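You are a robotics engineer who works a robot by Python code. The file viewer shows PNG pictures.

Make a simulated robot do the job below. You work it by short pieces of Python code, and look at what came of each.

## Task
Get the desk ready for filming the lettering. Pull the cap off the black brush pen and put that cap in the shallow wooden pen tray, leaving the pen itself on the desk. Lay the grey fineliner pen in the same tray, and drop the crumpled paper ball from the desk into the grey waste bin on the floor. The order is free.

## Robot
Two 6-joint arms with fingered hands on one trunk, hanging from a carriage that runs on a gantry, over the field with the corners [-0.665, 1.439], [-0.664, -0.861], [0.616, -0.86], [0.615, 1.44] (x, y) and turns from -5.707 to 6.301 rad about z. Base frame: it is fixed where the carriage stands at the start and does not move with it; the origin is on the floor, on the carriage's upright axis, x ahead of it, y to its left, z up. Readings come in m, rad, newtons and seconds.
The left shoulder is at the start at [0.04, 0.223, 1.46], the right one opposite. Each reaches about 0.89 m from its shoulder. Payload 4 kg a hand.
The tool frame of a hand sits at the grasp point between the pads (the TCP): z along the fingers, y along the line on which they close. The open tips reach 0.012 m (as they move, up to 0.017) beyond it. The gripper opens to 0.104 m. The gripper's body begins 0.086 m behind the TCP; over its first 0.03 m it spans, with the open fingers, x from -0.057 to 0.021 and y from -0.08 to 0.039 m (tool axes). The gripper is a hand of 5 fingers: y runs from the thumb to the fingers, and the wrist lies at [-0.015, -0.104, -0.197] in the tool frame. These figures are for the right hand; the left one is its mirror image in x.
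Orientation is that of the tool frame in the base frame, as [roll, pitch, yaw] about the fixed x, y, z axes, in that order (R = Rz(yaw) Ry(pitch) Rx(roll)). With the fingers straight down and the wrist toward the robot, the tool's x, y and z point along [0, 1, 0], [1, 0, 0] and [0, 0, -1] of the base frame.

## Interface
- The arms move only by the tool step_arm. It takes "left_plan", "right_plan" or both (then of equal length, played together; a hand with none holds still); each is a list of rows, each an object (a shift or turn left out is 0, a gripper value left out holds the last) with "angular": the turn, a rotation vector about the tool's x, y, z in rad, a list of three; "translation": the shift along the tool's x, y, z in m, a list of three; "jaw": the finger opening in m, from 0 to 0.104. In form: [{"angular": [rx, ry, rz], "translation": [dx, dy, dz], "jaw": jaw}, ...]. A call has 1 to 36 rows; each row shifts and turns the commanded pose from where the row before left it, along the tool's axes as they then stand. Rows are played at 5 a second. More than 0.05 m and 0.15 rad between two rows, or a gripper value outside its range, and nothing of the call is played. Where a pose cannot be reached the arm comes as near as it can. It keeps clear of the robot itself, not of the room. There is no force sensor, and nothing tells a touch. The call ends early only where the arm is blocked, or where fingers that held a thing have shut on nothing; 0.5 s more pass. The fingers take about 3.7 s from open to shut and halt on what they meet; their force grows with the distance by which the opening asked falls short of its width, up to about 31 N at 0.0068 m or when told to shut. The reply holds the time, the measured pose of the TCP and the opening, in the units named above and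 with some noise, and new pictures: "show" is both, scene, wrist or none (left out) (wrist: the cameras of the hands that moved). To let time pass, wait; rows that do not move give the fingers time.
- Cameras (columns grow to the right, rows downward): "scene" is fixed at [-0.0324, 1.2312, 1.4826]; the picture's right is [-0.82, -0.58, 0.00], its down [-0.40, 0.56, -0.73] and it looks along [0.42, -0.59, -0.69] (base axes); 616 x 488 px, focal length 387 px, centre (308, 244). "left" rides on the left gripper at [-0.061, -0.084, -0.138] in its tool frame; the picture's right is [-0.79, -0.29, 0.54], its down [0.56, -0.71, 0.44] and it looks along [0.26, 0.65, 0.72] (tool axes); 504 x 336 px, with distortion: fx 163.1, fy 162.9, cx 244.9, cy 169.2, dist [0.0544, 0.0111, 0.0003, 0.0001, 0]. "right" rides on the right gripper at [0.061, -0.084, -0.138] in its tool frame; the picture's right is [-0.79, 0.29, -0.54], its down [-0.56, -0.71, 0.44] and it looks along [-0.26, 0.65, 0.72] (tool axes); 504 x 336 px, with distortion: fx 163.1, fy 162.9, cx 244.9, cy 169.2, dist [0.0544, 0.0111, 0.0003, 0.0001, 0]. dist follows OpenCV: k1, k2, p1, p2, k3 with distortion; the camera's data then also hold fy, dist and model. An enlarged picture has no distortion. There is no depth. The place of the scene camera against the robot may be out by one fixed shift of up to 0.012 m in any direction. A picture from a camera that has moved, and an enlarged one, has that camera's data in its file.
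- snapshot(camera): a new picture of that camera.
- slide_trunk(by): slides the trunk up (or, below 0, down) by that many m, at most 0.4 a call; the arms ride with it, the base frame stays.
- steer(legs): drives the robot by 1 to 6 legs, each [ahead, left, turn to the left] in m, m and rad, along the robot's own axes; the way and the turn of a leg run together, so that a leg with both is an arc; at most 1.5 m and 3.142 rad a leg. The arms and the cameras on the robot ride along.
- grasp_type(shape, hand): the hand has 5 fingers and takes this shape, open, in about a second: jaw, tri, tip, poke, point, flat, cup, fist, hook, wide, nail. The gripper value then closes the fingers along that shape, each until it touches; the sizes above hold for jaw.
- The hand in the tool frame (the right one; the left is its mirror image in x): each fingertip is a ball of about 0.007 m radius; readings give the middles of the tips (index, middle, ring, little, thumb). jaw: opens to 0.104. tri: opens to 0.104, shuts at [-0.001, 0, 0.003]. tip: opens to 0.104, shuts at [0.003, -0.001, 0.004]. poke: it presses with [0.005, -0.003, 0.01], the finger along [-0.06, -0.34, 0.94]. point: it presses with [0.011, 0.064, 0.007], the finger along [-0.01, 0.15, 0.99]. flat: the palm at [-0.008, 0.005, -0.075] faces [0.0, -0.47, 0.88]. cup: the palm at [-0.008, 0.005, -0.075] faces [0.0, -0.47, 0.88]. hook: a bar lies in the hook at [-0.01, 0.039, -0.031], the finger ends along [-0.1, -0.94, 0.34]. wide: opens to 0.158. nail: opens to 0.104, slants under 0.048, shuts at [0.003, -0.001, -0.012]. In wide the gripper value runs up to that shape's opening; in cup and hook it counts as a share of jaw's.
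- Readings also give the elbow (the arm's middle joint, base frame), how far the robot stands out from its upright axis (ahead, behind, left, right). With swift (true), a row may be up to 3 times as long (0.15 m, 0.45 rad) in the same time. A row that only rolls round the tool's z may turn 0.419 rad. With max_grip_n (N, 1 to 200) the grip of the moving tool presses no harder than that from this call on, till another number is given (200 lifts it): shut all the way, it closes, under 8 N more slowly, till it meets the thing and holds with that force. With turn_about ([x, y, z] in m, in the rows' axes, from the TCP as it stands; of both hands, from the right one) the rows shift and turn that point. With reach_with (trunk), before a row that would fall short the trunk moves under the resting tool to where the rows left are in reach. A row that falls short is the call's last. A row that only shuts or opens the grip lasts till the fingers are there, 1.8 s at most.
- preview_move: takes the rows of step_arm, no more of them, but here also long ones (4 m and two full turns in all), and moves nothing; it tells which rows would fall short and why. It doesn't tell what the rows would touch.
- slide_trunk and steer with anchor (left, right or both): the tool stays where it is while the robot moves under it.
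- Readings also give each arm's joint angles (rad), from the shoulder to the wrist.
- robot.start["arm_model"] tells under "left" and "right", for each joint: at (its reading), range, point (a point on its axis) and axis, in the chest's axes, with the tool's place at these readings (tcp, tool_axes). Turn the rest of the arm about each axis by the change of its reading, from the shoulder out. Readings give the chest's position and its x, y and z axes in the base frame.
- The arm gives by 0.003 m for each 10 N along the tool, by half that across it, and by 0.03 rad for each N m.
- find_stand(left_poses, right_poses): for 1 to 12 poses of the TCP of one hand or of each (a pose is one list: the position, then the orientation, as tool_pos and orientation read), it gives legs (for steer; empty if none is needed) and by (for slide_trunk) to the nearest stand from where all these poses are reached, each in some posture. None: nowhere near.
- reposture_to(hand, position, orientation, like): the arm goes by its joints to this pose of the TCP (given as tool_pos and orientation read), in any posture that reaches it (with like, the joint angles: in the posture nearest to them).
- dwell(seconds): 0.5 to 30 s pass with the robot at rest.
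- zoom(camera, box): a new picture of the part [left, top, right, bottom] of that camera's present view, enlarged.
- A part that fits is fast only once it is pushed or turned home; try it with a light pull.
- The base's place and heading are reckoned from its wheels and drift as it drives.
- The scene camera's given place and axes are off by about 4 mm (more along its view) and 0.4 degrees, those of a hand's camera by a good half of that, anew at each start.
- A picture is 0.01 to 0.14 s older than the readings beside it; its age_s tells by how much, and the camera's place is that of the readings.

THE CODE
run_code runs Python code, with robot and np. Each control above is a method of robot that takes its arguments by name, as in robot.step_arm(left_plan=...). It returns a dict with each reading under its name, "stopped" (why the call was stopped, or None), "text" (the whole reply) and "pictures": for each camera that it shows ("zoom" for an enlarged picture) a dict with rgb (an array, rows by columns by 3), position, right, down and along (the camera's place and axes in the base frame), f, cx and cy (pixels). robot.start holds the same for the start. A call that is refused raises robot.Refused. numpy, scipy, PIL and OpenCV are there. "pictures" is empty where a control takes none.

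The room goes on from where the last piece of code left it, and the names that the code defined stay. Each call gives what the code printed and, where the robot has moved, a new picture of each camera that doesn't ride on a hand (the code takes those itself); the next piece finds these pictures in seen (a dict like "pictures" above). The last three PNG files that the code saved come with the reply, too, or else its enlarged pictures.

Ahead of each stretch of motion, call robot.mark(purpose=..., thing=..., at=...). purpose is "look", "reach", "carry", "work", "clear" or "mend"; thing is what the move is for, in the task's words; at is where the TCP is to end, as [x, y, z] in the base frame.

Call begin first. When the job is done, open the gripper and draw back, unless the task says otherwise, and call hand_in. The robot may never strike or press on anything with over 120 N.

Request:
begin()

```text
The code runs in /workdir/runs/start0.
time_s: 0.0
left_tool_pos: [0.396, 0.4716, 1.0018]
left_orientation: [3.139, 0.0, 1.57]
left_width: 0.1036
left_shape: jaw
left_fingertips: [[-0.0107, 0.058, 0.003], [0.0099, 0.0591, 0.0037], [0.0313, 0.0589, -0.0001], [0.0553, 0.0552, -0.0185], [-0.0001, -0.0592, 0.0014]]
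left_joint angles: [-0.45, 0.942, 0.0, 1.957, 0.565, -0.764, 0.457]
left_elbow: [-0.0198, 0.4991, 1.2613]
right_tool_pos: [0.2835, -0.3119, 1.0379]
right_orientation: [-3.141, 0.001, 1.57]
right_width: 0.104
right_shape: jaw
right_fingertips: [[0.0116, 0.0575, 0.0032], [-0.0099, 0.059, 0.0039], [-0.031, 0.0595, -0.0001], [-0.0556, 0.0553, -0.0177], [0.0002, -0.0583, 0.0017]]
right_joint angles: [-0.668, 0.386, 0.0, 2.482, 0.105, -1.152, 0.332]
right_elbow: [-0.1366, -0.3542, 1.1903]
trunk travel left (down, up): [-0.713, 0.087]
robot x, y, heading: [0.0033, 0.0033, 0.0]
stands out: [0.472, 0.205, 0.579, 0.42]
chest position: [-0.0001, 0.0006, 1.4594]
chest axes: [[1.0, 0.0, 0.0], [0.0, 1.0, 0.0], [0.0, 0.0, 1.0]]
at 0 s; pictures: scene
```

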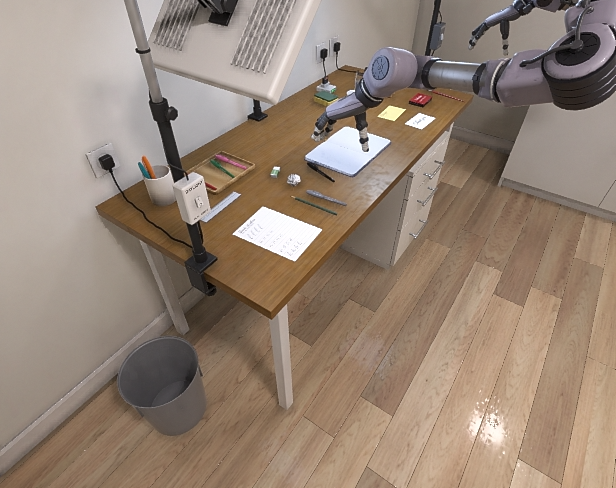

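```python
from PIL import Image
import json
print(robot.start.keys())
print(robot.start['text'])
print(robot.start['arm_model'])
def save(p,name,scale=1):
    im=Image.fromarray(np.asarray(p['rgb']).astype(np.uint8))
    if scale!=1: im=im.resize((int(im.width*scale),int(im.height*scale)),Image.LANCZOS)
    im.save(name)
def meta(p): return {k:v for k,v in p.items() if k!='rgb'}
z1=robot.zoom(camera='scene',box=[170,120,370,280])['pictures']['zoom']
print(meta(z1), z1['rgb'].shape)
save(z1,'z1.png')
L0=robot.snapshot(camera='left')['pictures']['left']; save(L0,'L0.png',2); print(meta(L0))
R0=robot.snapshot(camera='right')['pictures']['right']; save(R0,'R0.png',2); print(meta(R0))
```

```text
dict_keys(['stopped', 'text', 'time_s', 'left_tool_pos', 'left_orientation', 'left_width', 'left_shape', 'left_fingertips', 'left_joint angles', 'left_elbow', 'right_tool_pos', 'right_orientation', 'right_width', 'right_shape', 'right_fingertips', 'right_joint angles', 'right_elbow', 'trunk travel left (down, up)', 'robot x, y, heading', 'stands out', 'chest position', 'chest axes', 'pictures', 'arm_model'])
time_s: 0.0
left_tool_pos: [0.396, 0.4716, 1.0018]
left_orientation: [3.139, 0.0, 1.57]
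left_width: 0.1036
left_shape: jaw
left_fingertips: [[-0.0107, 0.058, 0.003], [0.0099, 0.0591, 0.0037], [0.0313, 0.0589, -0.0001], [0.0553, 0.0552, -0.0185], [-0.0001, -0.0592, 0.0014]]
left_joint angles: [-0.45, 0.942, 0.0, 1.957, 0.565, -0.764, 0.457]
left_elbow: [-0.0198, 0.4991, 1.2613]
right_tool_pos: [0.2835, -0.3119, 1.0379]
right_orientation: [-3.141, 0.001, 1.57]
right_width: 0.104
right_shape: jaw
right_fingertips: [[0.0116, 0.0575, 0.0032], [-0.0099, 0.059, 0.0039], [-0.031, 0.0595, -0.0001], [-0.0556, 0.0553, -0.0177], [0.0002, -0.0583, 0.0017]]
right_joint angles: [-0.668, 0.386, 0.0, 2.482, 0.105, -1.152, 0.332]
right_elbow: [-0.1366, -0.3542, 1.1903]
trunk travel left (down, up): [-0.713, 0.087]
robot x, y, heading: [0.0033, 0.0033, 0.0]
stands out: [0.472, 0.205, 0.579, 0.42]
chest position: [-0.0001, 0.0006, 1.4594]
chest axes: [[1.0, 0.0, 0.0], [0.0, 1.0, 0.0], [0.0, 0.0, 1.0]]
{'left': {'at': [-0.4496, 0.9423, 0.0, 1.95721, 0.56479, -0.76393, 0.45675], 'range': [[-1.15192, 2.96706], [-0.40143, 2.56563], [0.0, 0.0], [0.03491, 2.51327], [-2.86234, 2.86234], [-2.00713, 2.00713], [-3.00197, 3.00197]], 'point': [[0.04, 0.1524, 0.0], [0.04, 0.223, 0.0], [0.0136, 0.3065, -0.0546], [-0.0207, 0.5014, -0.1953], [0.0744, 0.4939, -0.2352], [0.2919, 0.4861, -0.2612], [0.325, 0.4861, -0.3052]], 'axis': [[0.0, -1.0, 0.0], [0.9006, 0.0, -0.4346], [0.0, 0.0, 0.0], [-0.3516, -0.5879, -0.7286], [-0.9305, 0.3049, 0.203], [-0.352, -0.8976, -0.2653], [-0.6018, -0.0001, 0.7986]], 'slides': [False, False, False, False, False, False, False], 'tcp': [0.3963, 0.4711, -0.4585], 'tool_axes': [[-0.0003, 1.0, -0.0001], [1.0, 0.0003, 0.0], [0.0, -0.0001, -1.0]]}, 'right': {'at': [-0.66864, 0.38554, 0.0, 2.48151, 0.10507, -1.15104, 0.33091], 'range': [[-1.15192, 2.96706], [-0.40143, 2.56563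], [0.0, 0.0], [0.03491, 2.51327], [-2.86234, 2.86234], [-2.00713, 2.00713], [-3.00197, 3.00197]], 'point': [[0.04, -0.1523, 0.0], [0.04, -0.223, 0.0], [-0.0193, -0.2618, -0.075], [-0.1339, -0.3524, -0.269], [-0.0334, -0.33, -0.2781], [0.1792, -0.3268, -0.2251], [0.2123, -0.3268, -0.269]], 'axis': [[0.0, -1.0, 0.0], [-0.7847, 0.0, 0.6199], [0.0, 0.0, 0.0], [0.2331, -0.9266, 0.2951], [0.9349, 0.2971, 0.1942], [0.2599, -0.9457, 0.1954], [0.6017, 0.0003, -0.7987]], 'slides': [False, False, False, False, False, False, False], 'tcp': [0.2836, -0.3117, -0.4223], 'tool_axes': [[-0.0004, 1.0, 0.0002], [1.0, 0.0004, -0.0002], [-0.0002, 0.0002, -1.0]]}}
{'position': array([-0.0324,  1.2312,  1.4826]), 'right': array([-0.8174, -0.5761,  0.    ]), 'down': array([-0.396 ,  0.5619, -0.7263]), 'along': array([ 0.4184, -0.5936, -0.6874]), 'f': 1179.2, 'cx': 423.9, 'cy': 378.2, 'age_s': 0.125} (488, 616, 3)
{'position': array([0.3114, 0.4107, 1.1383]), 'right': array([-0.2884, -0.789 , -0.5426]), 'down': array([-0.7067,  0.5577, -0.4354]), 'along': array([ 0.6461,  0.2578, -0.7184]), 'f': 163.1, 'cx': 244.9, 'cy': 169.2, 'fy': 162.9, 'dist': array([0.0544, 0.0111, 0.0003, 0.0001, 0.    ]), 'model': 'radial', 'age_s': 0.115}
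{'position': array([ 0.1992, -0.2507,  1.1751]), 'right': array([ 0.2891, -0.789 ,  0.5421]), 'down': array([-0.7065, -0.5579, -0.4354]), 'along': array([ 0.646 , -0.2571, -0.7188]), 'f': 163.1, 'cx': 244.9, 'cy': 169.2, 'fy': 162.9, 'dist': array([0.0544, 0.0111, 0.0003, 0.0001, 0.    ]), 'model': 'radial', 'age_s': 0.135}
at 0 s; pictures: z1.png, L0.png, R0.png
```

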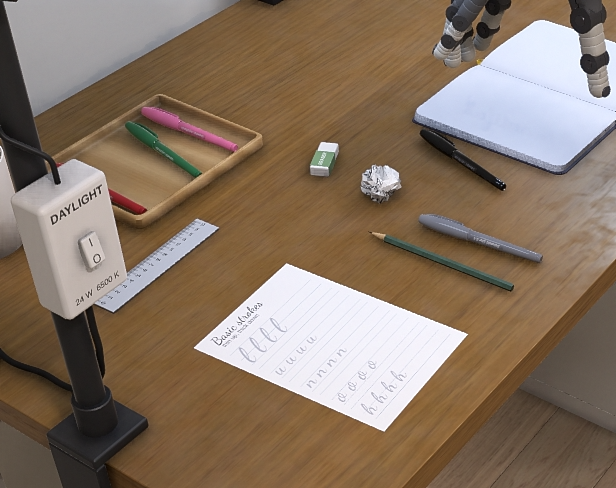

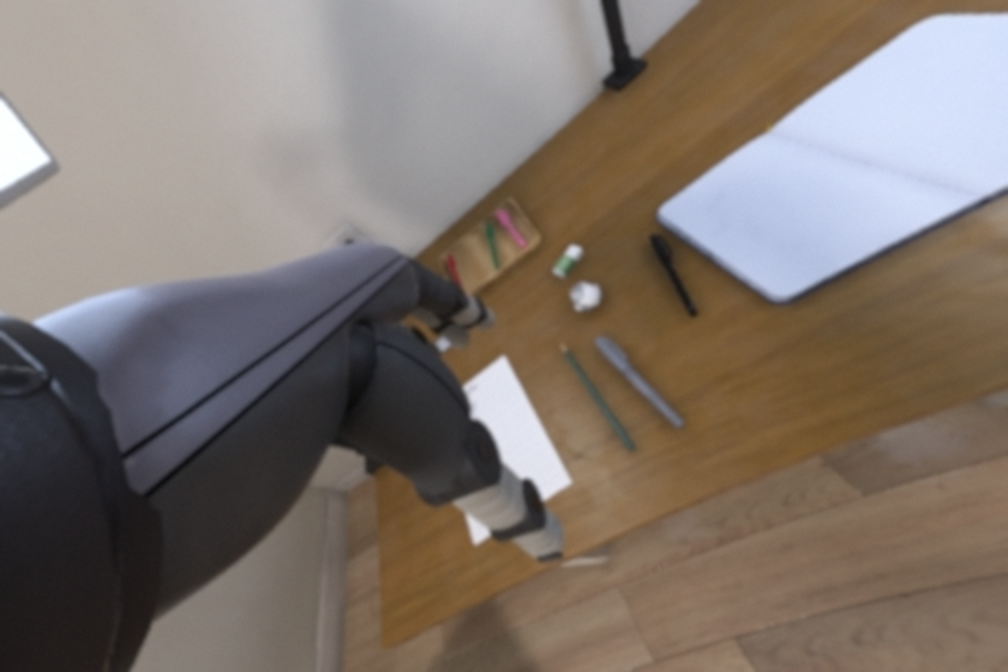

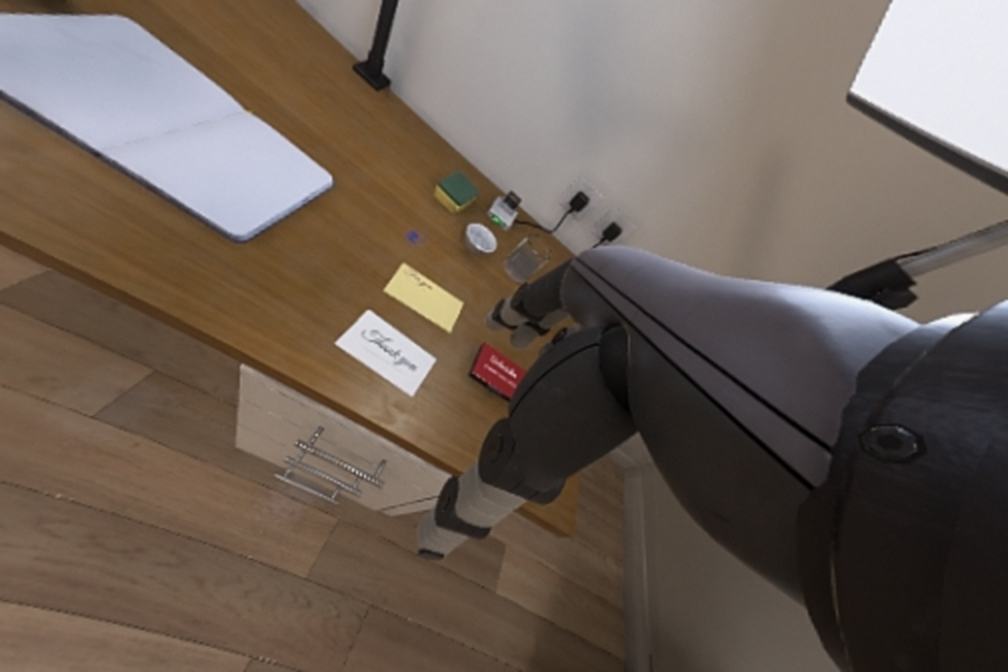

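```python
def zoom(cam,box,name=None,scale=1):
    p=robot.zoom(camera=cam,box=box)['pictures']['zoom']
    if name: save(p,name,scale)
    return p
zb=zoom('scene',[296,150,346,190],'zb.png',1.5); print(meta(zb))
zg=zoom('scene',[285,170,355,225],'zg.png',1.5); print(meta(zg))
zl=zoom('left',[265,100,375,230],'zl.png',2); print(meta(zl), zl['rgb'].shape)
```

```text
{'position': array([-0.0324,  1.2312,  1.4826]), 'right': array([-0.8174, -0.5761,  0.    ]), 'down': array([-0.396 ,  0.5619, -0.7263]), 'along': array([ 0.4184, -0.5936, -0.6874]), 'f': 4717.0, 'cx': 149.4, 'cy': 1146.8, 'age_s': 0.125}
{'position': array([-0.0324,  1.2312,  1.4826]), 'right': array([-0.8174, -0.5761,  0.    ]), 'down': array([-0.396 ,  0.5619, -0.7263]), 'along': array([ 0.4184, -0.5936, -0.6874]), 'f': 3402.4, 'cx': 202.4, 'cy': 653.2, 'age_s': 0.125}
{'position': array([0.3114, 0.4107, 1.1383]), 'right': array([-0.2884, -0.789 , -0.5426]), 'down': array([-0.7067,  0.5577, -0.4354]), 'along': array([ 0.6461,  0.2578, -0.7184]), 'f': 419.9, 'cx': 64.8, 'cy': 176.4, 'age_s': 0.115} (332, 504, 3)
at 0 s; pictures: zb.png, zg.png, zl.png
```

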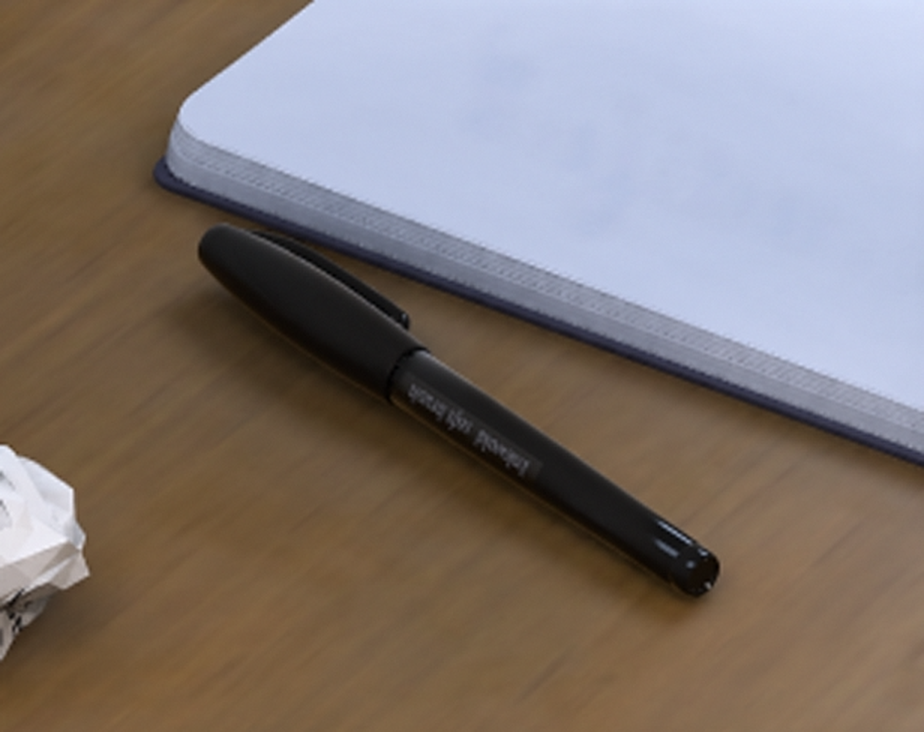

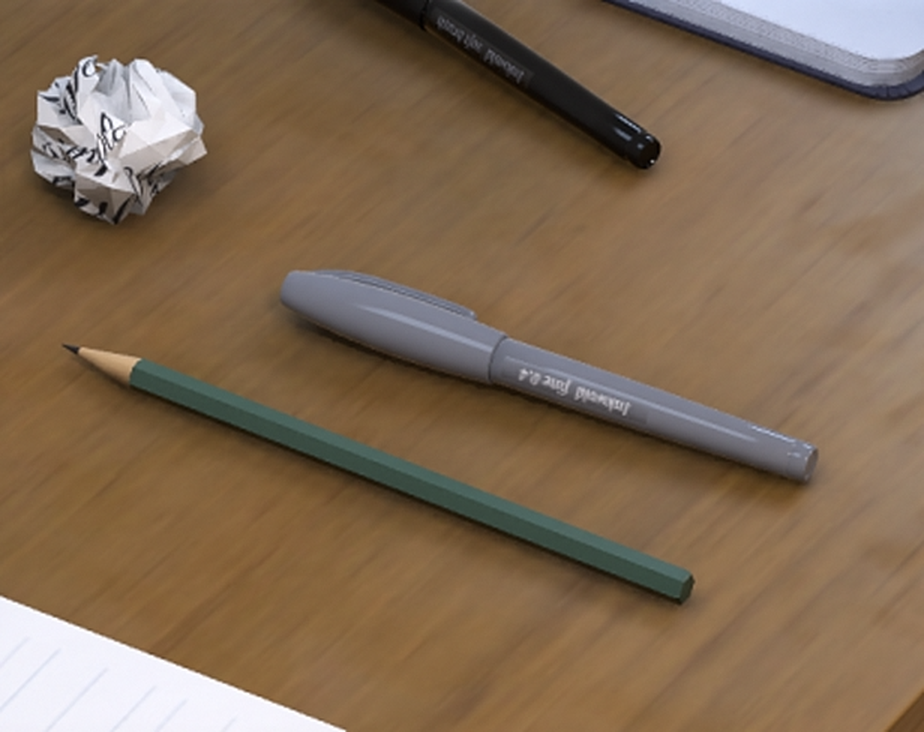

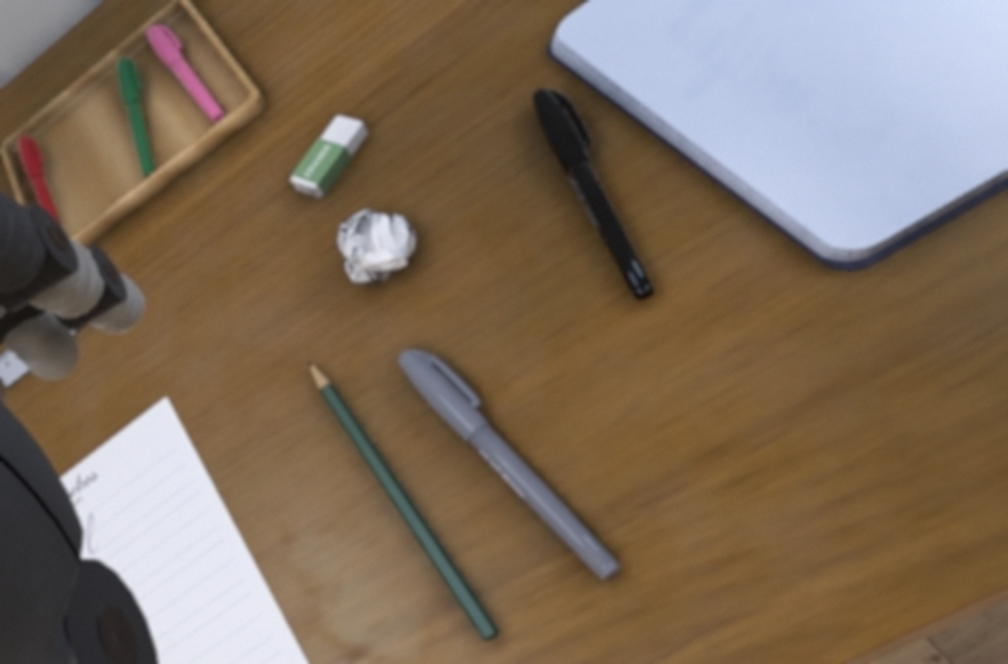

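```python
import cv2
def ray(p,u,v,scale=1):
    u=(u+0.5)/scale-0.5 if False else u/scale; v=v/scale
    fx=p['f']; fy=p.get('fy',fx)
    if 'dist' in p:
        K=np.array([[fx,0,p['cx']],[0,fy,p['cy']],[0,0,1]])
        x,y=cv2.undistortPoints(np.array([[[u,v]]],float),K,np.array(p['dist']))[0,0]
    else:
        x=(u-p['cx'])/fx; y=(v-p['cy'])/fy
    d=np.array(p['along'])+x*np.array(p['right'])+y*np.array(p['down'])
    return np.array(p['position']),d/np.linalg.norm(d)
def tri(*rs):
    A=np.zeros((3,3)); b=np.zeros(3)
    for o,d in rs:
        M=np.eye(3)-np.outer(d,d); A+=M; b+=M@o
    X=np.linalg.solve(A,b)
    return X,[np.linalg.norm(np.cross(X-o,d)) for o,d in rs]
def onz(r,z):
    o,d=r; return o+d*(z-o[2])/d[2]
def proj(p,X,scale=1):
    X=np.array(X)-p['position']; x=X@p['right']/(X@p['along']); y=X@p['down']/(X@p['along'])
    if 'dist' in p:
        k1,k2,p1,p2,k3=p['dist']; r2=x*x+y*y; s=1+k1*r2+k2*r2*r2
        x,y=x*s+2*p1*x*y+p2*(r2+2*x*x), y*s+p1*(r2+2*y*y)+2*p2*x*y
    return np.array([p['f']*x+p['cx'],p.get('fy',p['f'])*y+p['cy']])*scale
np.set_printoptions(precision=4,suppress=True,linewidth=160)
pairs={'pencil tip':(ray(zg,63,346,1.5),ray(zl,309,360,2)),
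'pencil end':(ray(zg,686,588,1.5),ray(zl,490,635,2)),
'grey cap end':(ray(zg,283,288,1.5),ray(zl,405,354,2)),
'grey joint':(ray(zg,498,359,1.5),ray(zl,478,432,2)),
'grey end':(ray(zg,811,464,1.5),ray(zl,611,573,2)),
'black cap end':(ray(zb,207,238,1.5),ray(zl,542,92,2)),
'black joint':(ray(zb,407,374,1.5),ray(zl,579,167,2)),
'black end':(ray(zb,704,577,1.5),ray(zl,645,294,2)),
'ball':(ray(zg,117,137,1.5),ray(zl,376,245,2)),
'paper corner':(ray(z1,287,264),ray(zl,166,397,2)),
}
for k,v in pairs.items(): print(k,*tri(*v))
```

```text
pencil tip [0.5822 0.4546 0.752 ] [np.float64(0.0034830695367511393), np.float64(0.0034830695367510313)]
pencil end [0.4123 0.4483 0.7553] [np.float64(0.0014645922827136062), np.float64(0.0014645922827135301)]
grey cap end [0.5487 0.4111 0.7577] [np.float64(0.003185949723316402), np.float64(0.003185949723316472)]
grey joint [0.4915 0.4046 0.758 ] [np.float64(0.002327976986692515), np.float64(0.0023279769866926376)]
grey end [0.4115 0.3951 0.7572] [np.float64(0.001616129461153432), np.float64(0.0016161294611534945)]
black cap end [0.6418 0.2745 0.7583] [np.float64(0.005051272660316321), np.float64(0.005051272660316367)]
black joint [0.5854 0.2909 0.759 ] [np.float64(0.003757602839535844), np.float64(0.0037576028395360016)]
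black end [0.5075 0.312  0.7578] [np.float64(0.0025273577493759975), np.float64(0.002527357749375923)]
ball [0.6138 0.3902 0.7633] [np.float64(0.0037082595232060178), np.float64(0.0037082595232058643)]
paper corner [0.6202 0.5408 0.7477] [np.float64(0.00331059736717898), np.float64(0.0033105973671790035)]
at 0 s; pictures: none, as the robot has not moved
```

```python
zt=zoom('scene',[175,140,265,205],'zt.png',1.5); print(meta(zt))
zbin=zoom('scene',[90,310,250,445],'zbin.png',1.5); print(meta(zbin))
ztl=zoom('left',[210,90,285,160],'ztl.png',2); print(meta(ztl))
```

```text
{'position': array([-0.0324,  1.2312,  1.4826]), 'right': array([-0.8174, -0.5761,  0.    ]), 'down': array([-0.396 ,  0.5619, -0.7263]), 'along': array([ 0.4184, -0.5936, -0.6874]), 'f': 2646.3, 'cx': 910.3, 'cy': 733.4, 'age_s': 0.125}
{'position': array([-0.0324,  1.2312,  1.4826]), 'right': array([-0.8174, -0.5761,  0.    ]), 'down': array([-0.396 ,  0.5619, -0.7263]), 'along': array([ 0.4184, -0.5936, -0.6874]), 'f': 1397.6, 'cx': 806.8, 'cy': -238.6, 'age_s': 0.125}
{'position': array([0.3114, 0.4107, 1.1383]), 'right': array([-0.2884, -0.789 , -0.5426]), 'down': array([-0.7067,  0.5577, -0.4354]), 'along': array([ 0.6461,  0.2578, -0.7184]), 'f': 782.8, 'cx': 239.5, 'cy': 375.7, 'age_s': 0.115}
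at 0 s; pictures: zt.png, zbin.png, ztl.png
```

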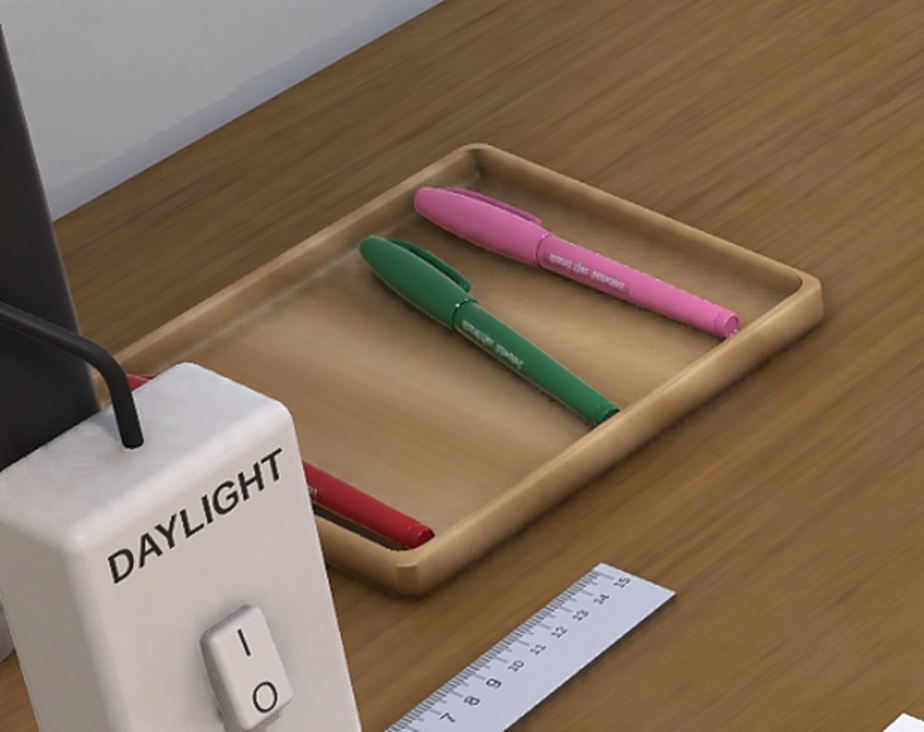

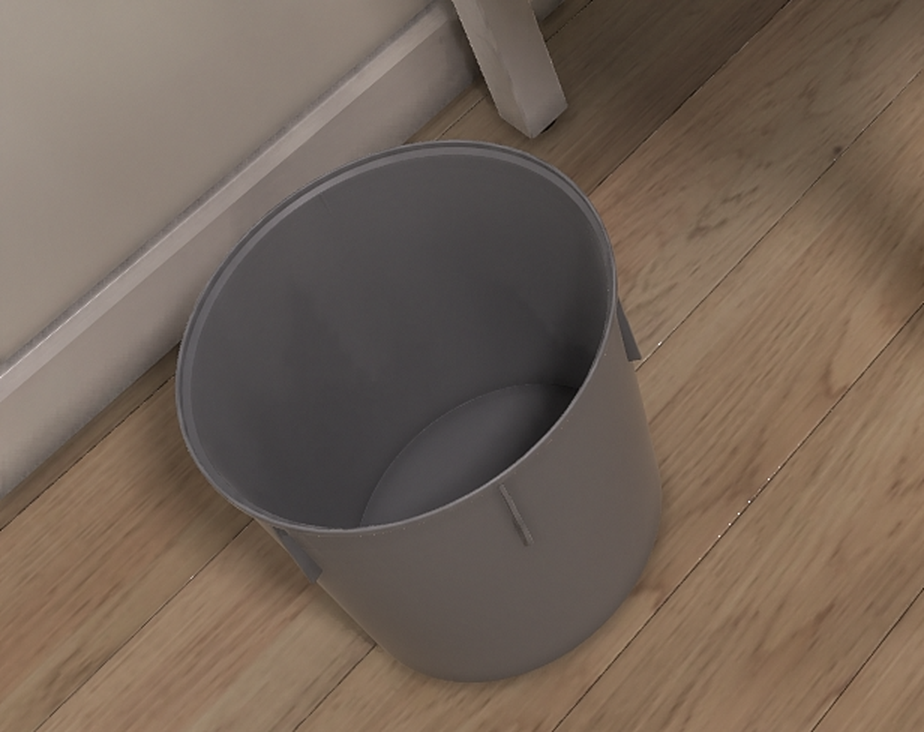

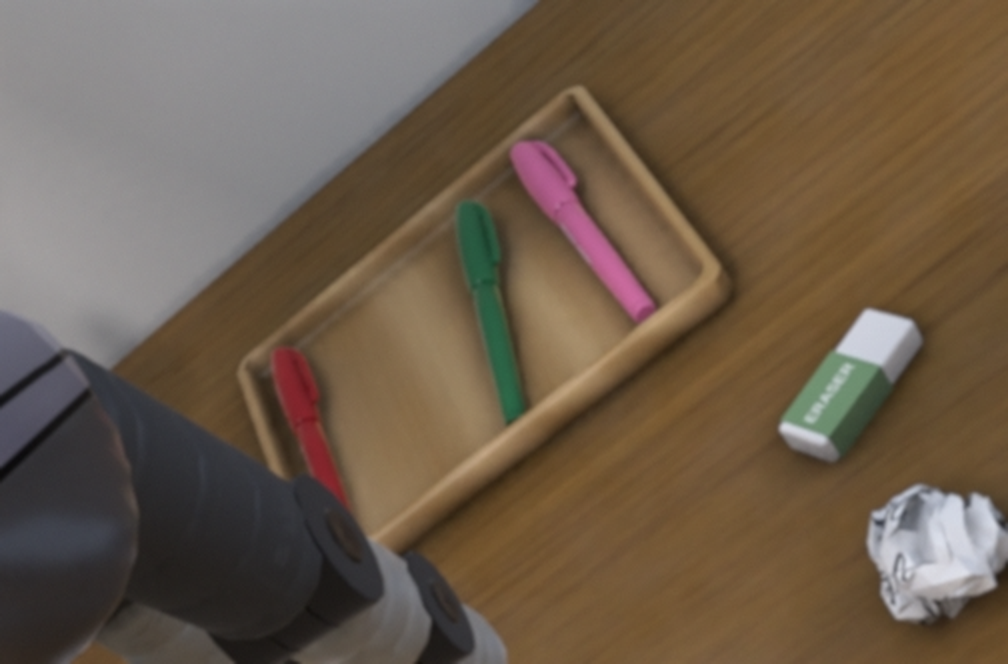

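```python
S0=robot.snapshot(camera='scene')['pictures']['scene']; save(S0,'S0.png',2)
zh=zoom('scene',[280,30,480,180],'zh.png',1.5)
zo=zoom('scene',[100,0,360,140],'zo.png',1.5)
```

```text
at 0 s; pictures: S0.png, zh.png, zo.png
```

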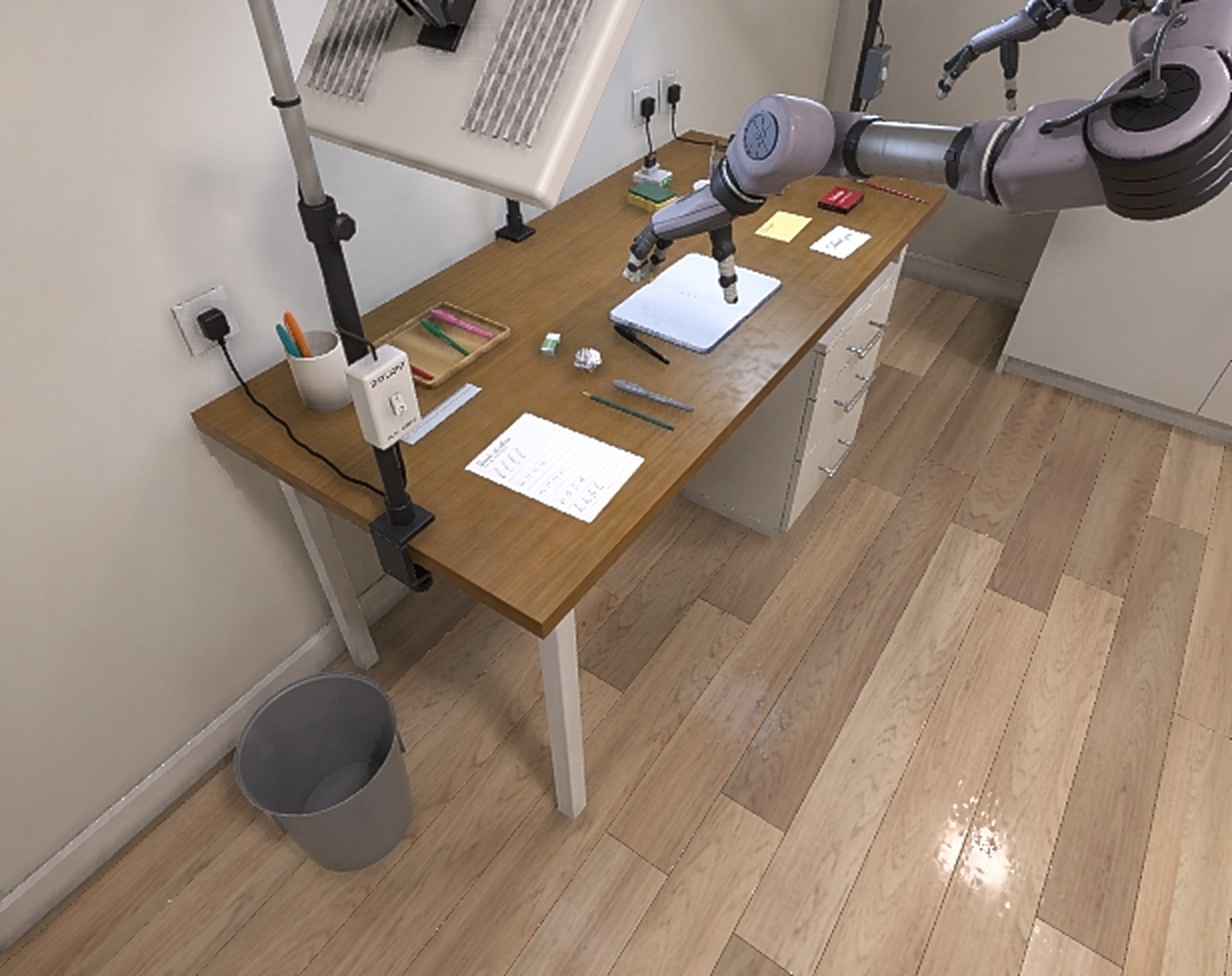

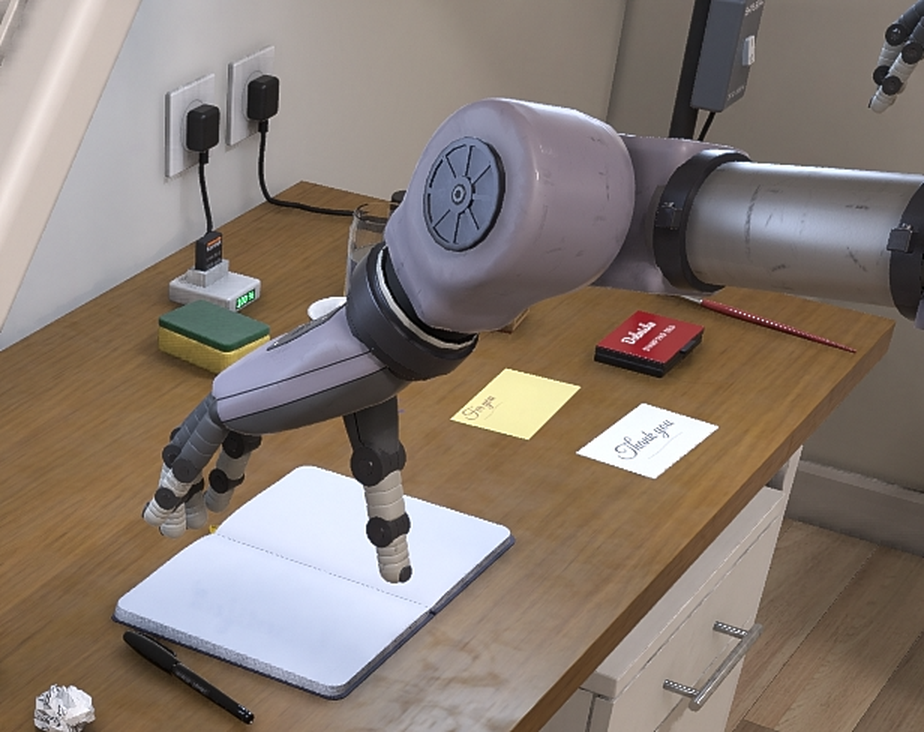

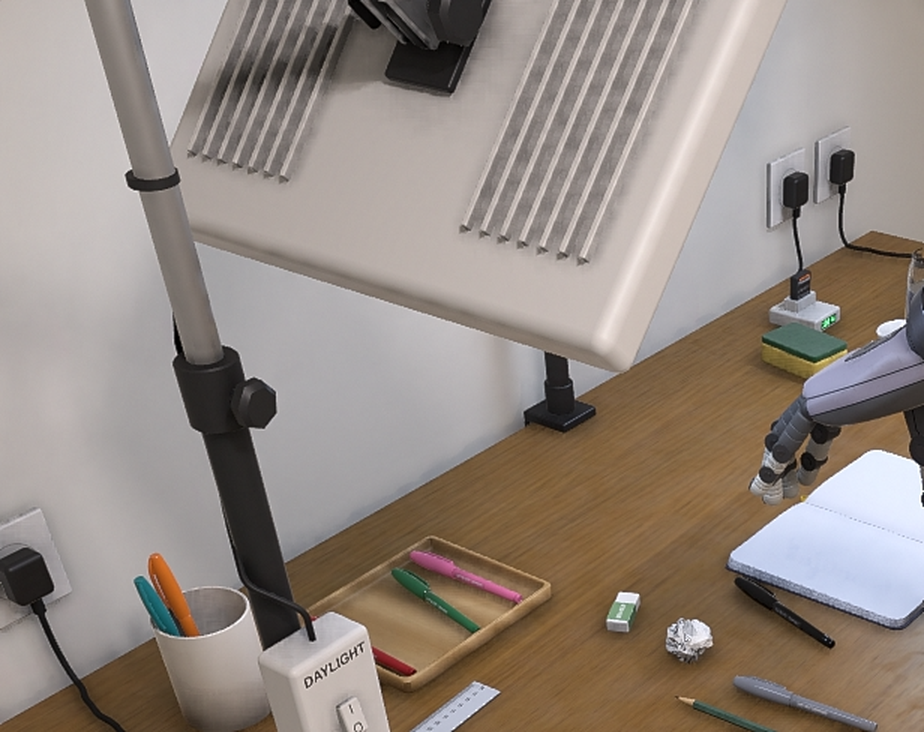

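```python
ZD=0.75
for n,(u,v) in {'front-left corner':(543,624),'back-left':(191,413),'front-right':(947,190),'back-right':(692,130),'lamp base':(401,520),'rear post':(515,234),'cup':(328,395)}.items():
    print(n,onz(ray(S0,u,v,2),ZD))
for n,a,b in [('tray far right',(478,147),(579,90)),('tray near right',(815,281),(720,268)),('pink cap',(418,199),(518,149)),('pink end',(733,326),(647,312)),('green cap',(365,244),(468,206)),('green end',(611,416),(517,420))]:
    print(n,*tri(ray(zt,*a,1.5),ray(ztl,*b,2)))
print('tray near left',onz(ray(zt,408,566,1.5),0.768),'far left',onz(ray(ztl,241,370,2),0.768))
print('red end',onz(ray(zt,425,539,1.5),0.76),'red cap',onz(ray(ztl,285,352,2),0.76))
print('eraser',*tri(ray(z1,324,158),ray(zl,329,154,2)))
print('notebook corners', onz(ray(zb,153,178,1.5),ZD), onz(ray(zg,895,100,1.5),ZD), onz(ray(zl,549,55,2),ZD), onz(ray(zl,842,270,2),ZD))
print('nb', onz(ray(zh,515,542,1.5),ZD),onz(ray(zh,302,466,1.5),ZD+.01))
# bin
from scipy.optimize import least_squares
rim=[(177,390),(195,310),(250,232),(330,174),(450,141),(540,160),(595,215),(617,285),(600,358),(550,432),(490,485),(420,518),(340,533),(270,520),(205,472)]
bot=[(662,500),(655,545),(620,605),(570,652),(520,676),(470,682),(420,672)]
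def circ(P):
    P=np.array(P)[:,:2]; r=least_squares(lambda c:np.linalg.norm(P-c[:2],axis=1)-c[2],[*P.mean(0),.1]); return r.x,np.abs(r.fun).max()
print('bottom',circ([onz(ray(zbin,*q,1.5),0) for q in bot]))
for h in [.24,.26,.28,.3,.32]: print(h,circ([onz(ray(zbin,*q,1.5),h) for q in rim]))
zll=zoom('left',[0,0,140,140],'zll.png',1.5)
zrr=zoom('right',[380,0,504,170],'zrr.png',1.5)
zlu=zoom('left',[240,0,400,90],'zlu.png',1.5)
```

```text
front-left corner [0.3504 0.8354 0.75  ]
back-left [1.0436 0.8376 0.75  ]
front-right [ 0.3651 -0.6688  0.75  ]
back-right [ 1.0555 -0.6683  0.75  ]
lamp base [0.6102 0.8124 0.75  ]
rear post [1.0372 0.0838 0.75  ]
cup [0.9083 0.6859 0.75  ]
tray far right [0.941  0.3909 0.7582] [np.float64(0.005819156456014405), np.float64(0.0058191564560144465)]
tray near right [0.7842 0.3899 0.7601] [np.float64(0.005235405769991496), np.float64(0.005235405769991601)]
pink cap [0.9359 0.4262 0.7572] [np.float64(0.004980781988989036), np.float64(0.004980781988989098)]
pink end [0.7951 0.4203 0.755 ] [np.float64(0.004538109649578661), np.float64(0.004538109649578578)]
green cap [0.9294 0.4575 0.7562] [np.float64(0.005852470691502905), np.float64(0.005852470691502893)]
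green end [0.7913 0.4834 0.7551] [np.float64(0.004599274742640268), np.float64(0.004599274742640604)]
tray near left [0.7781 0.5886 0.768 ] far left [0.9139 0.5797 0.768 ]
red end [0.7931 0.5682 0.76  ] red cap [0.9153 0.5601 0.76  ]
eraser [0.7011 0.3788 0.7555] [np.float64(0.004595574579119874), np.float64(0.0045955745791202065)]
notebook corners [0.6778 0.2477 0.75  ] [0.4783 0.2445 0.75  ] [0.6614 0.2554 0.75  ] [0.4725 0.2512 0.75  ]
nb [ 0.4756 -0.0411  0.75  ] [ 0.6788 -0.0375  0.76  ]
bottom (array([0.7504, 0.986 , 0.1064]), np.float64(0.0010088802398273006))
0.24 (array([0.7827, 0.9772, 0.135 ]), np.float64(0.001688188369607907))
0.26 (array([0.7695, 0.9812, 0.1329]), np.float64(0.0016610164986846643))
0.28 (array([0.7564, 0.9853, 0.1307]), np.float64(0.0016338446266617457))
0.3 (array([0.7433, 0.9894, 0.1285]), np.float64(0.0016066727557831895))
0.32 (array([0.7302, 0.9935, 0.1264]), np.float64(0.0015795008842204722))
at 0 s; pictures: zll.png, zrr.png, zlu.png
```

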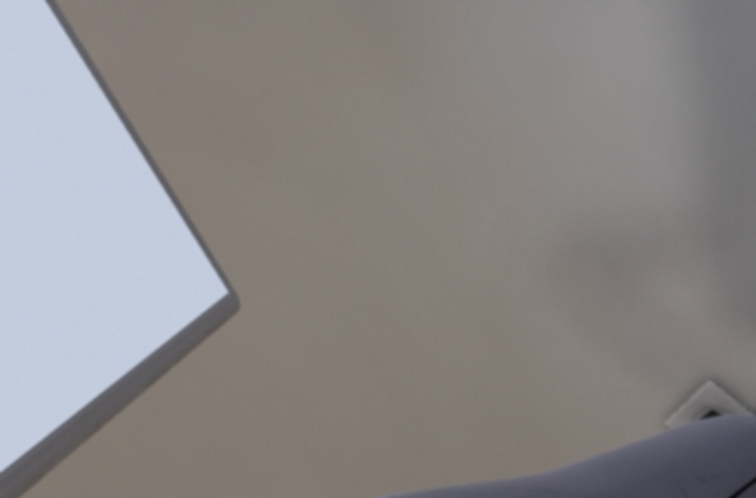

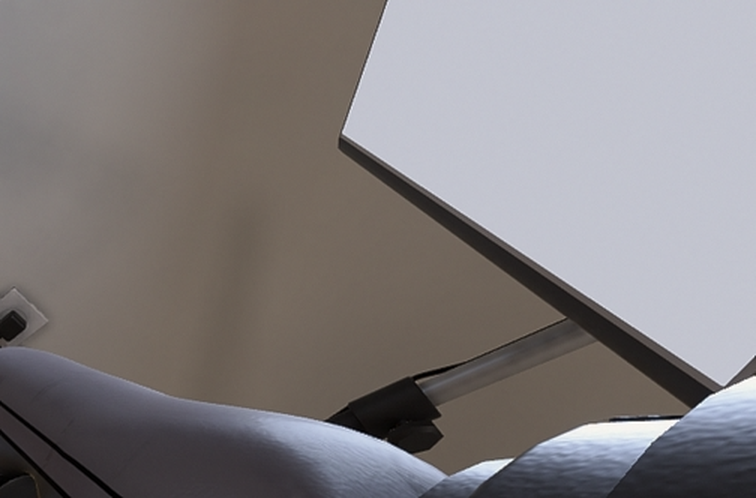

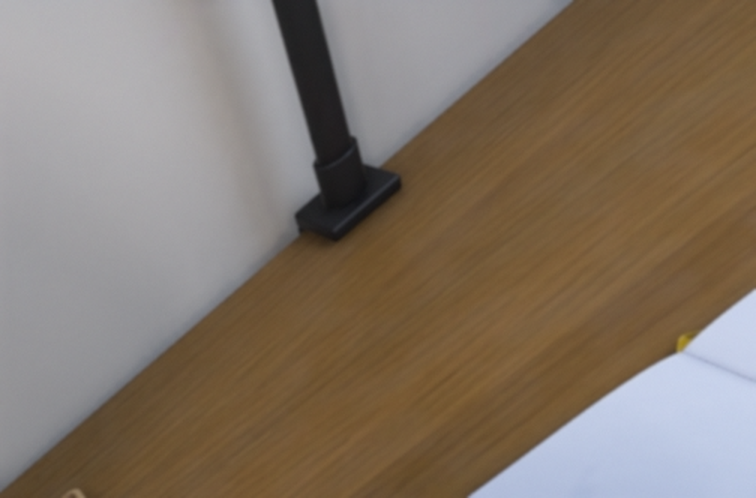

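```python
print('panel far-low corner',*tri(ray(zo,140,228,1.5),ray(zll,239,303,1.5)))
C,_=tri(ray(zo,140,228,1.5),ray(zll,239,303,1.5))
print('near-low',onz(ray(zo,622,372,1.5),C[2]))
print('left cam lower edge pt',onz(ray(zll,25,497,1.5),C[2]))
from scipy.spatial.transform import Rotation as Rot
AM=robot.start['arm_model']
def fk(side,q,pts=False):
    m=AM[side]; R=np.eye(3); t=np.zeros(3); P=[]
    for i in range(7):
        p=np.array(m['point'][i]); a=np.array(m['axis'][i])
        P.append(R@p+t)
        if np.linalg.norm(a)<.5: continue
        Ri=Rot.from_rotvec(a/np.linalg.norm(a)*(q[i]-m['at'][i])).as_matrix()
        t=t+R@(p-Ri@p); R=R@Ri
    pos=R@np.array(m['tcp'])+t; Rt=R@np.array(m['tool_axes']).T
    return (pos,Rt,np.array(P)) if pts else (pos,Rt)
IDX=[0,1,3,4,5,6]
def Rz(a): return Rot.from_euler('z',a).as_matrix()
def ik(side,pos,Rt,stand,q0=None):
    # stand = x,y,heading,chest z
    m=AM[side]; B=Rz(stand[2]); o=np.array([stand[0],stand[1],stand[3]])
    p=B.T@(np.array(pos)-o); Rc=B.T@Rt
    q0=np.array(m['at'] if q0 is None else q0,float); rg=np.array(m['range'])[IDX]
    def f(x):
        q=np.zeros(7); q[IDX]=x; a,b=fk(side,q)
        return np.r_[a-p,0.3*Rot.from_matrix(b@Rc.T).as_rotvec()]
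    r=least_squares(f,np.clip(q0[IDX],rg[:,0]+1e-3,rg[:,1]-1e-3),bounds=(rg[:,0],rg[:,1]),max_nfev=60)
    q=np.zeros(7); q[IDX]=r.x
    P=fk(side,q,True)[2]@B.T+o
    marg=np.minimum(r.x-rg[:,0],rg[:,1]-r.x).min()
    return q,np.linalg.norm(r.fun),marg,P
R_DEF=np.array([[0,1,0],[1,0,0],[0,0,-1.]]).T
def ori(yaw,roll=0,pitch=0):
    # yaw deg about base z from default; roll about tool y ; pitch about tool x
    return Rz(np.radians(yaw))@R_DEF@Rot.from_euler('x',pitch,degrees=True).as_matrix()@Rot.from_euler('y',roll,degrees=True).as_matrix()
for st in [(0,0,0,1.46),(0.1,0.2,0,1.4),(0.2,0.2,0,1.35),(0.25,0.15,0,1.35)]:
    print('stand',st)
    for nm,side,p,yaw in [('L grey',"left",(0.485,0.404,0.765),-83),('L tray',"left",(0.865,0.52,0.77),-90),('L cap','left',(0.61,0.283,.765),-105),('R barrel','right',(0.54,0.30,.765),74),('R barrel2','right',(0.54,0.30,.765),-105),('R grey','right',(0.485,0.404,0.765),97),('R tray','right',(0.865,0.52,0.77),90),('L ball','left',(0.614,0.39,.77),-30)]:
        q,e,mg,P=ik(side,p,ori(yaw),st); print(' ',nm,q.round(2),round(e,4),round(mg,2),'elbow',P[3].round(2),'wrist',P[5].round(2))
```

```text
panel far-low corner [0.7669 0.7291 1.1867] [np.float64(0.004659335395515094), np.float64(0.004659335395515602)]
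near-low [0.4062 0.7119 1.1867]
left cam lower edge pt [0.6363 0.7828 1.1867]
stand (0, 0, 0, 1.46)
  L grey [ 0.63  0.34  0.    0.35  0.96 -1.19 -2.11] 0.0517 0.31 elbow [0.25 0.34 1.22] wrist [0.45 0.48 1.  ]
  L tray [ 0.9   0.3   0.    0.32  0.76 -0.97 -2.08] 0.326 0.28 elbow [0.32 0.32 1.28] wrist [0.56 0.46 1.12]
  L cap [ 0.78  0.11  0.    0.3   0.67 -1.19 -2.19] 0.1164 0.27 elbow [0.3  0.26 1.24] wrist [0.54 0.35 1.04]
  R barrel [ 0.71 -0.4   0.    0.13  1.02 -0.55 -1.88] 0.189 0.0 elbow [ 0.27 -0.09  1.24] wrist [0.44 0.   0.98]
  R barrel2 [ 0.72 -0.4   0.    0.04 -0.4  -0.85  2.33] 0.3521 0.0 elbow [ 0.27 -0.09  1.24] wrist [ 0.48 -0.02  1.02]
  R grey [ 0.68 -0.4   0.    0.12  1.08 -0.75 -2.21] 0.2721 0.0 elbow [ 0.26 -0.09  1.23] wrist [0.42 0.01 0.97]
  R tray [ 0.9  -0.4   0.    0.21  1.07 -0.64 -1.97] 0.497 0.0 elbow [ 0.31 -0.09  1.29] wrist [0.53 0.01 1.08]
  L ball [ 0.69  0.25  0.    0.33  0.95 -0.62 -1.3 ] 0.0613 0.29 elbow [0.27 0.31 1.22] wrist [0.48 0.42 1.  ]
stand (0.1, 0.2, 0, 1.4)
  L grey [ 0.05  0.09  0.    1.43  0.74 -1.43 -1.54] 0.0 0.49 elbow [0.19 0.45 1.06] wrist [0.49 0.51 0.96]
  L tray [ 0.92  0.14  0.    0.31  0.71 -1.09 -1.93] 0.1801 0.27 elbow [0.43 0.47 1.22] wrist [0.69 0.57 1.05]
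  L cap [ 0.78 -0.14  0.    0.28  0.57 -1.22 -1.97] 0.0097 0.25 elbow [0.4  0.37 1.18] wrist [0.64 0.38 0.97]
  R barrel [ 0.41 -0.4   0.    0.72  0.37 -0.94 -1.37] 0.038 0.0 elbow [0.29 0.11 1.12] wrist [0.55 0.16 0.94]
  R barrel2 [ 0.7  -0.4   0.    0.03 -0.6  -1.15  2.48] 0.184 0.0 elbow [0.37 0.11 1.18] wrist [0.58 0.18 0.96]
  R grey [ 0.73 -0.4   0.    0.03  0.79 -0.83 -1.97] 0.0981 0.0 elbow [0.37 0.11 1.18] wrist [0.53 0.19 0.92]
  R tray [ 0.92 -0.4   0.    0.23  0.77 -0.73 -1.72] 0.2885 0.0 elbow [0.41 0.11 1.23] wrist [0.65 0.19 1.04]
  L ball [ 0.19 -0.05  0.    1.23  0.34 -0.87 -0.67] 0.0 0.35 elbow [0.23 0.4  1.07] wrist [0.53 0.46 0.97]
stand (0.2, 0.2, 0, 1.35)
  L grey [-0.28  0.13  0.    1.91  0.77 -1.51 -1.41] 0.0 0.5 elbow [0.17 0.47 1.01] wrist [0.49 0.51 0.96]
  L tray [ 0.93  0.19  0.    0.32  0.74 -1.27 -1.93] 0.0887 0.28 elbow [0.53 0.49 1.17] wrist [0.79 0.59 1.01]
  L cap [ 0.21 -0.21  0.    1.36  0.43 -1.7  -1.74] 0.0 0.19 elbow [0.34 0.35 1.03] wrist [0.65 0.38 0.96]
  R barrel [ 0.01 -0.4   0.    1.36  0.42 -1.28 -1.42] 0.0915 0.0 elbow [0.27 0.11 1.03] wrist [0.56 0.1  0.91]
  R barrel2 [ 0.69 -0.4   0.    0.03 -0.49 -1.3   2.45] 0.2201 0.0 elbow [0.47 0.11 1.13] wrist [0.67 0.18 0.9 ]
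  R grey [ 0.67 -0.4   0.    0.03  0.84 -0.92 -2.02] 0.1471 0.0 elbow [0.46 0.11 1.12] wrist [0.6  0.19 0.84]
  R tray [ 0.93 -0.4   0.    0.19  0.82 -0.82 -1.73] 0.2237 0.0 elbow [0.51 0.11 1.18] wrist [0.75 0.2  0.99]
  L ball [-0.14 -0.08  0.    1.76  0.28 -1.07 -0.63] 0.0 0.32 elbow [0.22 0.39 1.01] wrist [0.53 0.46 0.97]
stand (0.25, 0.15, 0, 1.35)
  L grey [-0.45  0.36  0.    1.98  0.95 -1.37 -1.39] 0.0 0.53 elbow [0.18 0.49 1.05] wrist [0.49 0.51 0.96]
  L tray [ 0.89  0.27  0.    0.33  0.79 -1.34 -2.  ] 0.0671 0.29 elbow [0.57 0.47 1.16] wrist [0.81 0.59 1.  ]
  L cap [ 0.06 -0.12  0.    1.58  0.52 -1.78 -1.75] 0.0 0.23 elbow [0.34 0.33 1.01] wrist [0.65 0.38 0.96]
  R barrel [-0.06 -0.4   0.    1.33  0.53 -1.23 -1.52] 0.1351 0.0 elbow [0.3  0.06 1.03] wrist [0.58 0.06 0.87]
  R barrel2 [ 0.64 -0.4   0.    0.03 -0.41 -1.26  2.42] 0.2712 0.0 elbow [0.5  0.06 1.11] wrist [0.69 0.13 0.87]
  R grey [ 0.56 -0.4   0.    0.03  1.   -0.88 -2.22] 0.1847 0.0 elbow [0.48 0.06 1.1 ] wrist [0.58 0.15 0.81]
  R tray [ 0.91 -0.4   0.    0.15  0.95 -0.82 -1.84] 0.2465 0.0 elbow [0.56 0.06 1.18] wrist [0.78 0.15 0.96]
  L ball [-0.29  0.08  0.    1.88  0.42 -1.03 -0.59] 0.0 0.49 elbow [0.22 0.4  1.01] wrist [0.53 0.46 0.97]
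at 0 s; pictures: none, as the robot has not moved
```

```python
def onx(r,x):
    o,d=r; return o+d*(x-o[0])/d[0]
print('near edge top',onx(ray(zo,785,0,1.5),0.41),onx(ray(zo,630,365,1.5),0.41))
print('far edge',onx(ray(zo,228,0,1.5),0.767),onx(ray(zll,52,0,1.5),0.767))
print('L0 corner ray',onx(ray(L0,0,92,2),0.767))
print('right panel',onx(ray(R0,847,97,2),0.77),onx(ray(R0,892,0,2),0.77))
import itertools,time
tasks=[('L grey',"left",(0.465,0.401,0.765),-83),('L tray',"left",(0.845,0.53,0.77),-87),('L cap','left',(0.61,0.283,.81),-105),('R barrel','right',(0.53,0.306,.765),74),('L ball','left',(0.614,0.39,.77),-90)]
res=[]; t0=time.time()
seed={'left':[0,0.1,0,1.4,.7,-1.4,-1.5],'right':[0,0.1,0,1.4,.7,-1.4,-1.5]}
for x,y,h,z in itertools.product([.15,.2,.25],[.3,.35,.4],[-20,-10,0,10],[1.15,1.22,1.3]):
    st=(x,y,np.radians(h),z); ok=True; mm=[]
    for nm,side,p,yaw in [tasks[1],tasks[3],tasks[0],tasks[2],tasks[4]]:
        q,e,mg,P=ik(side,p,ori(yaw),st,seed[side])
        if e>1e-3: ok=False;break
        mm.append(round(mg,2))
    if ok: res.append((min(mm),x,y,h,z,mm))
for r in sorted(res,reverse=True)[:15]: print(r)
print(time.time()-t0)
```

```text
near edge top [0.41   0.5636 1.3246] [0.41   0.7007 1.1854]
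far edge [0.767  0.6279 1.2943] [0.767  0.6434 1.2691]
L0 corner ray [0.767  0.6922 1.2201]
right panel [ 0.77   -0.5205  1.221 ] [ 0.77   -0.465   1.2666]
4.8730316162109375
at 0 s; pictures: none, as the robot has not moved
```

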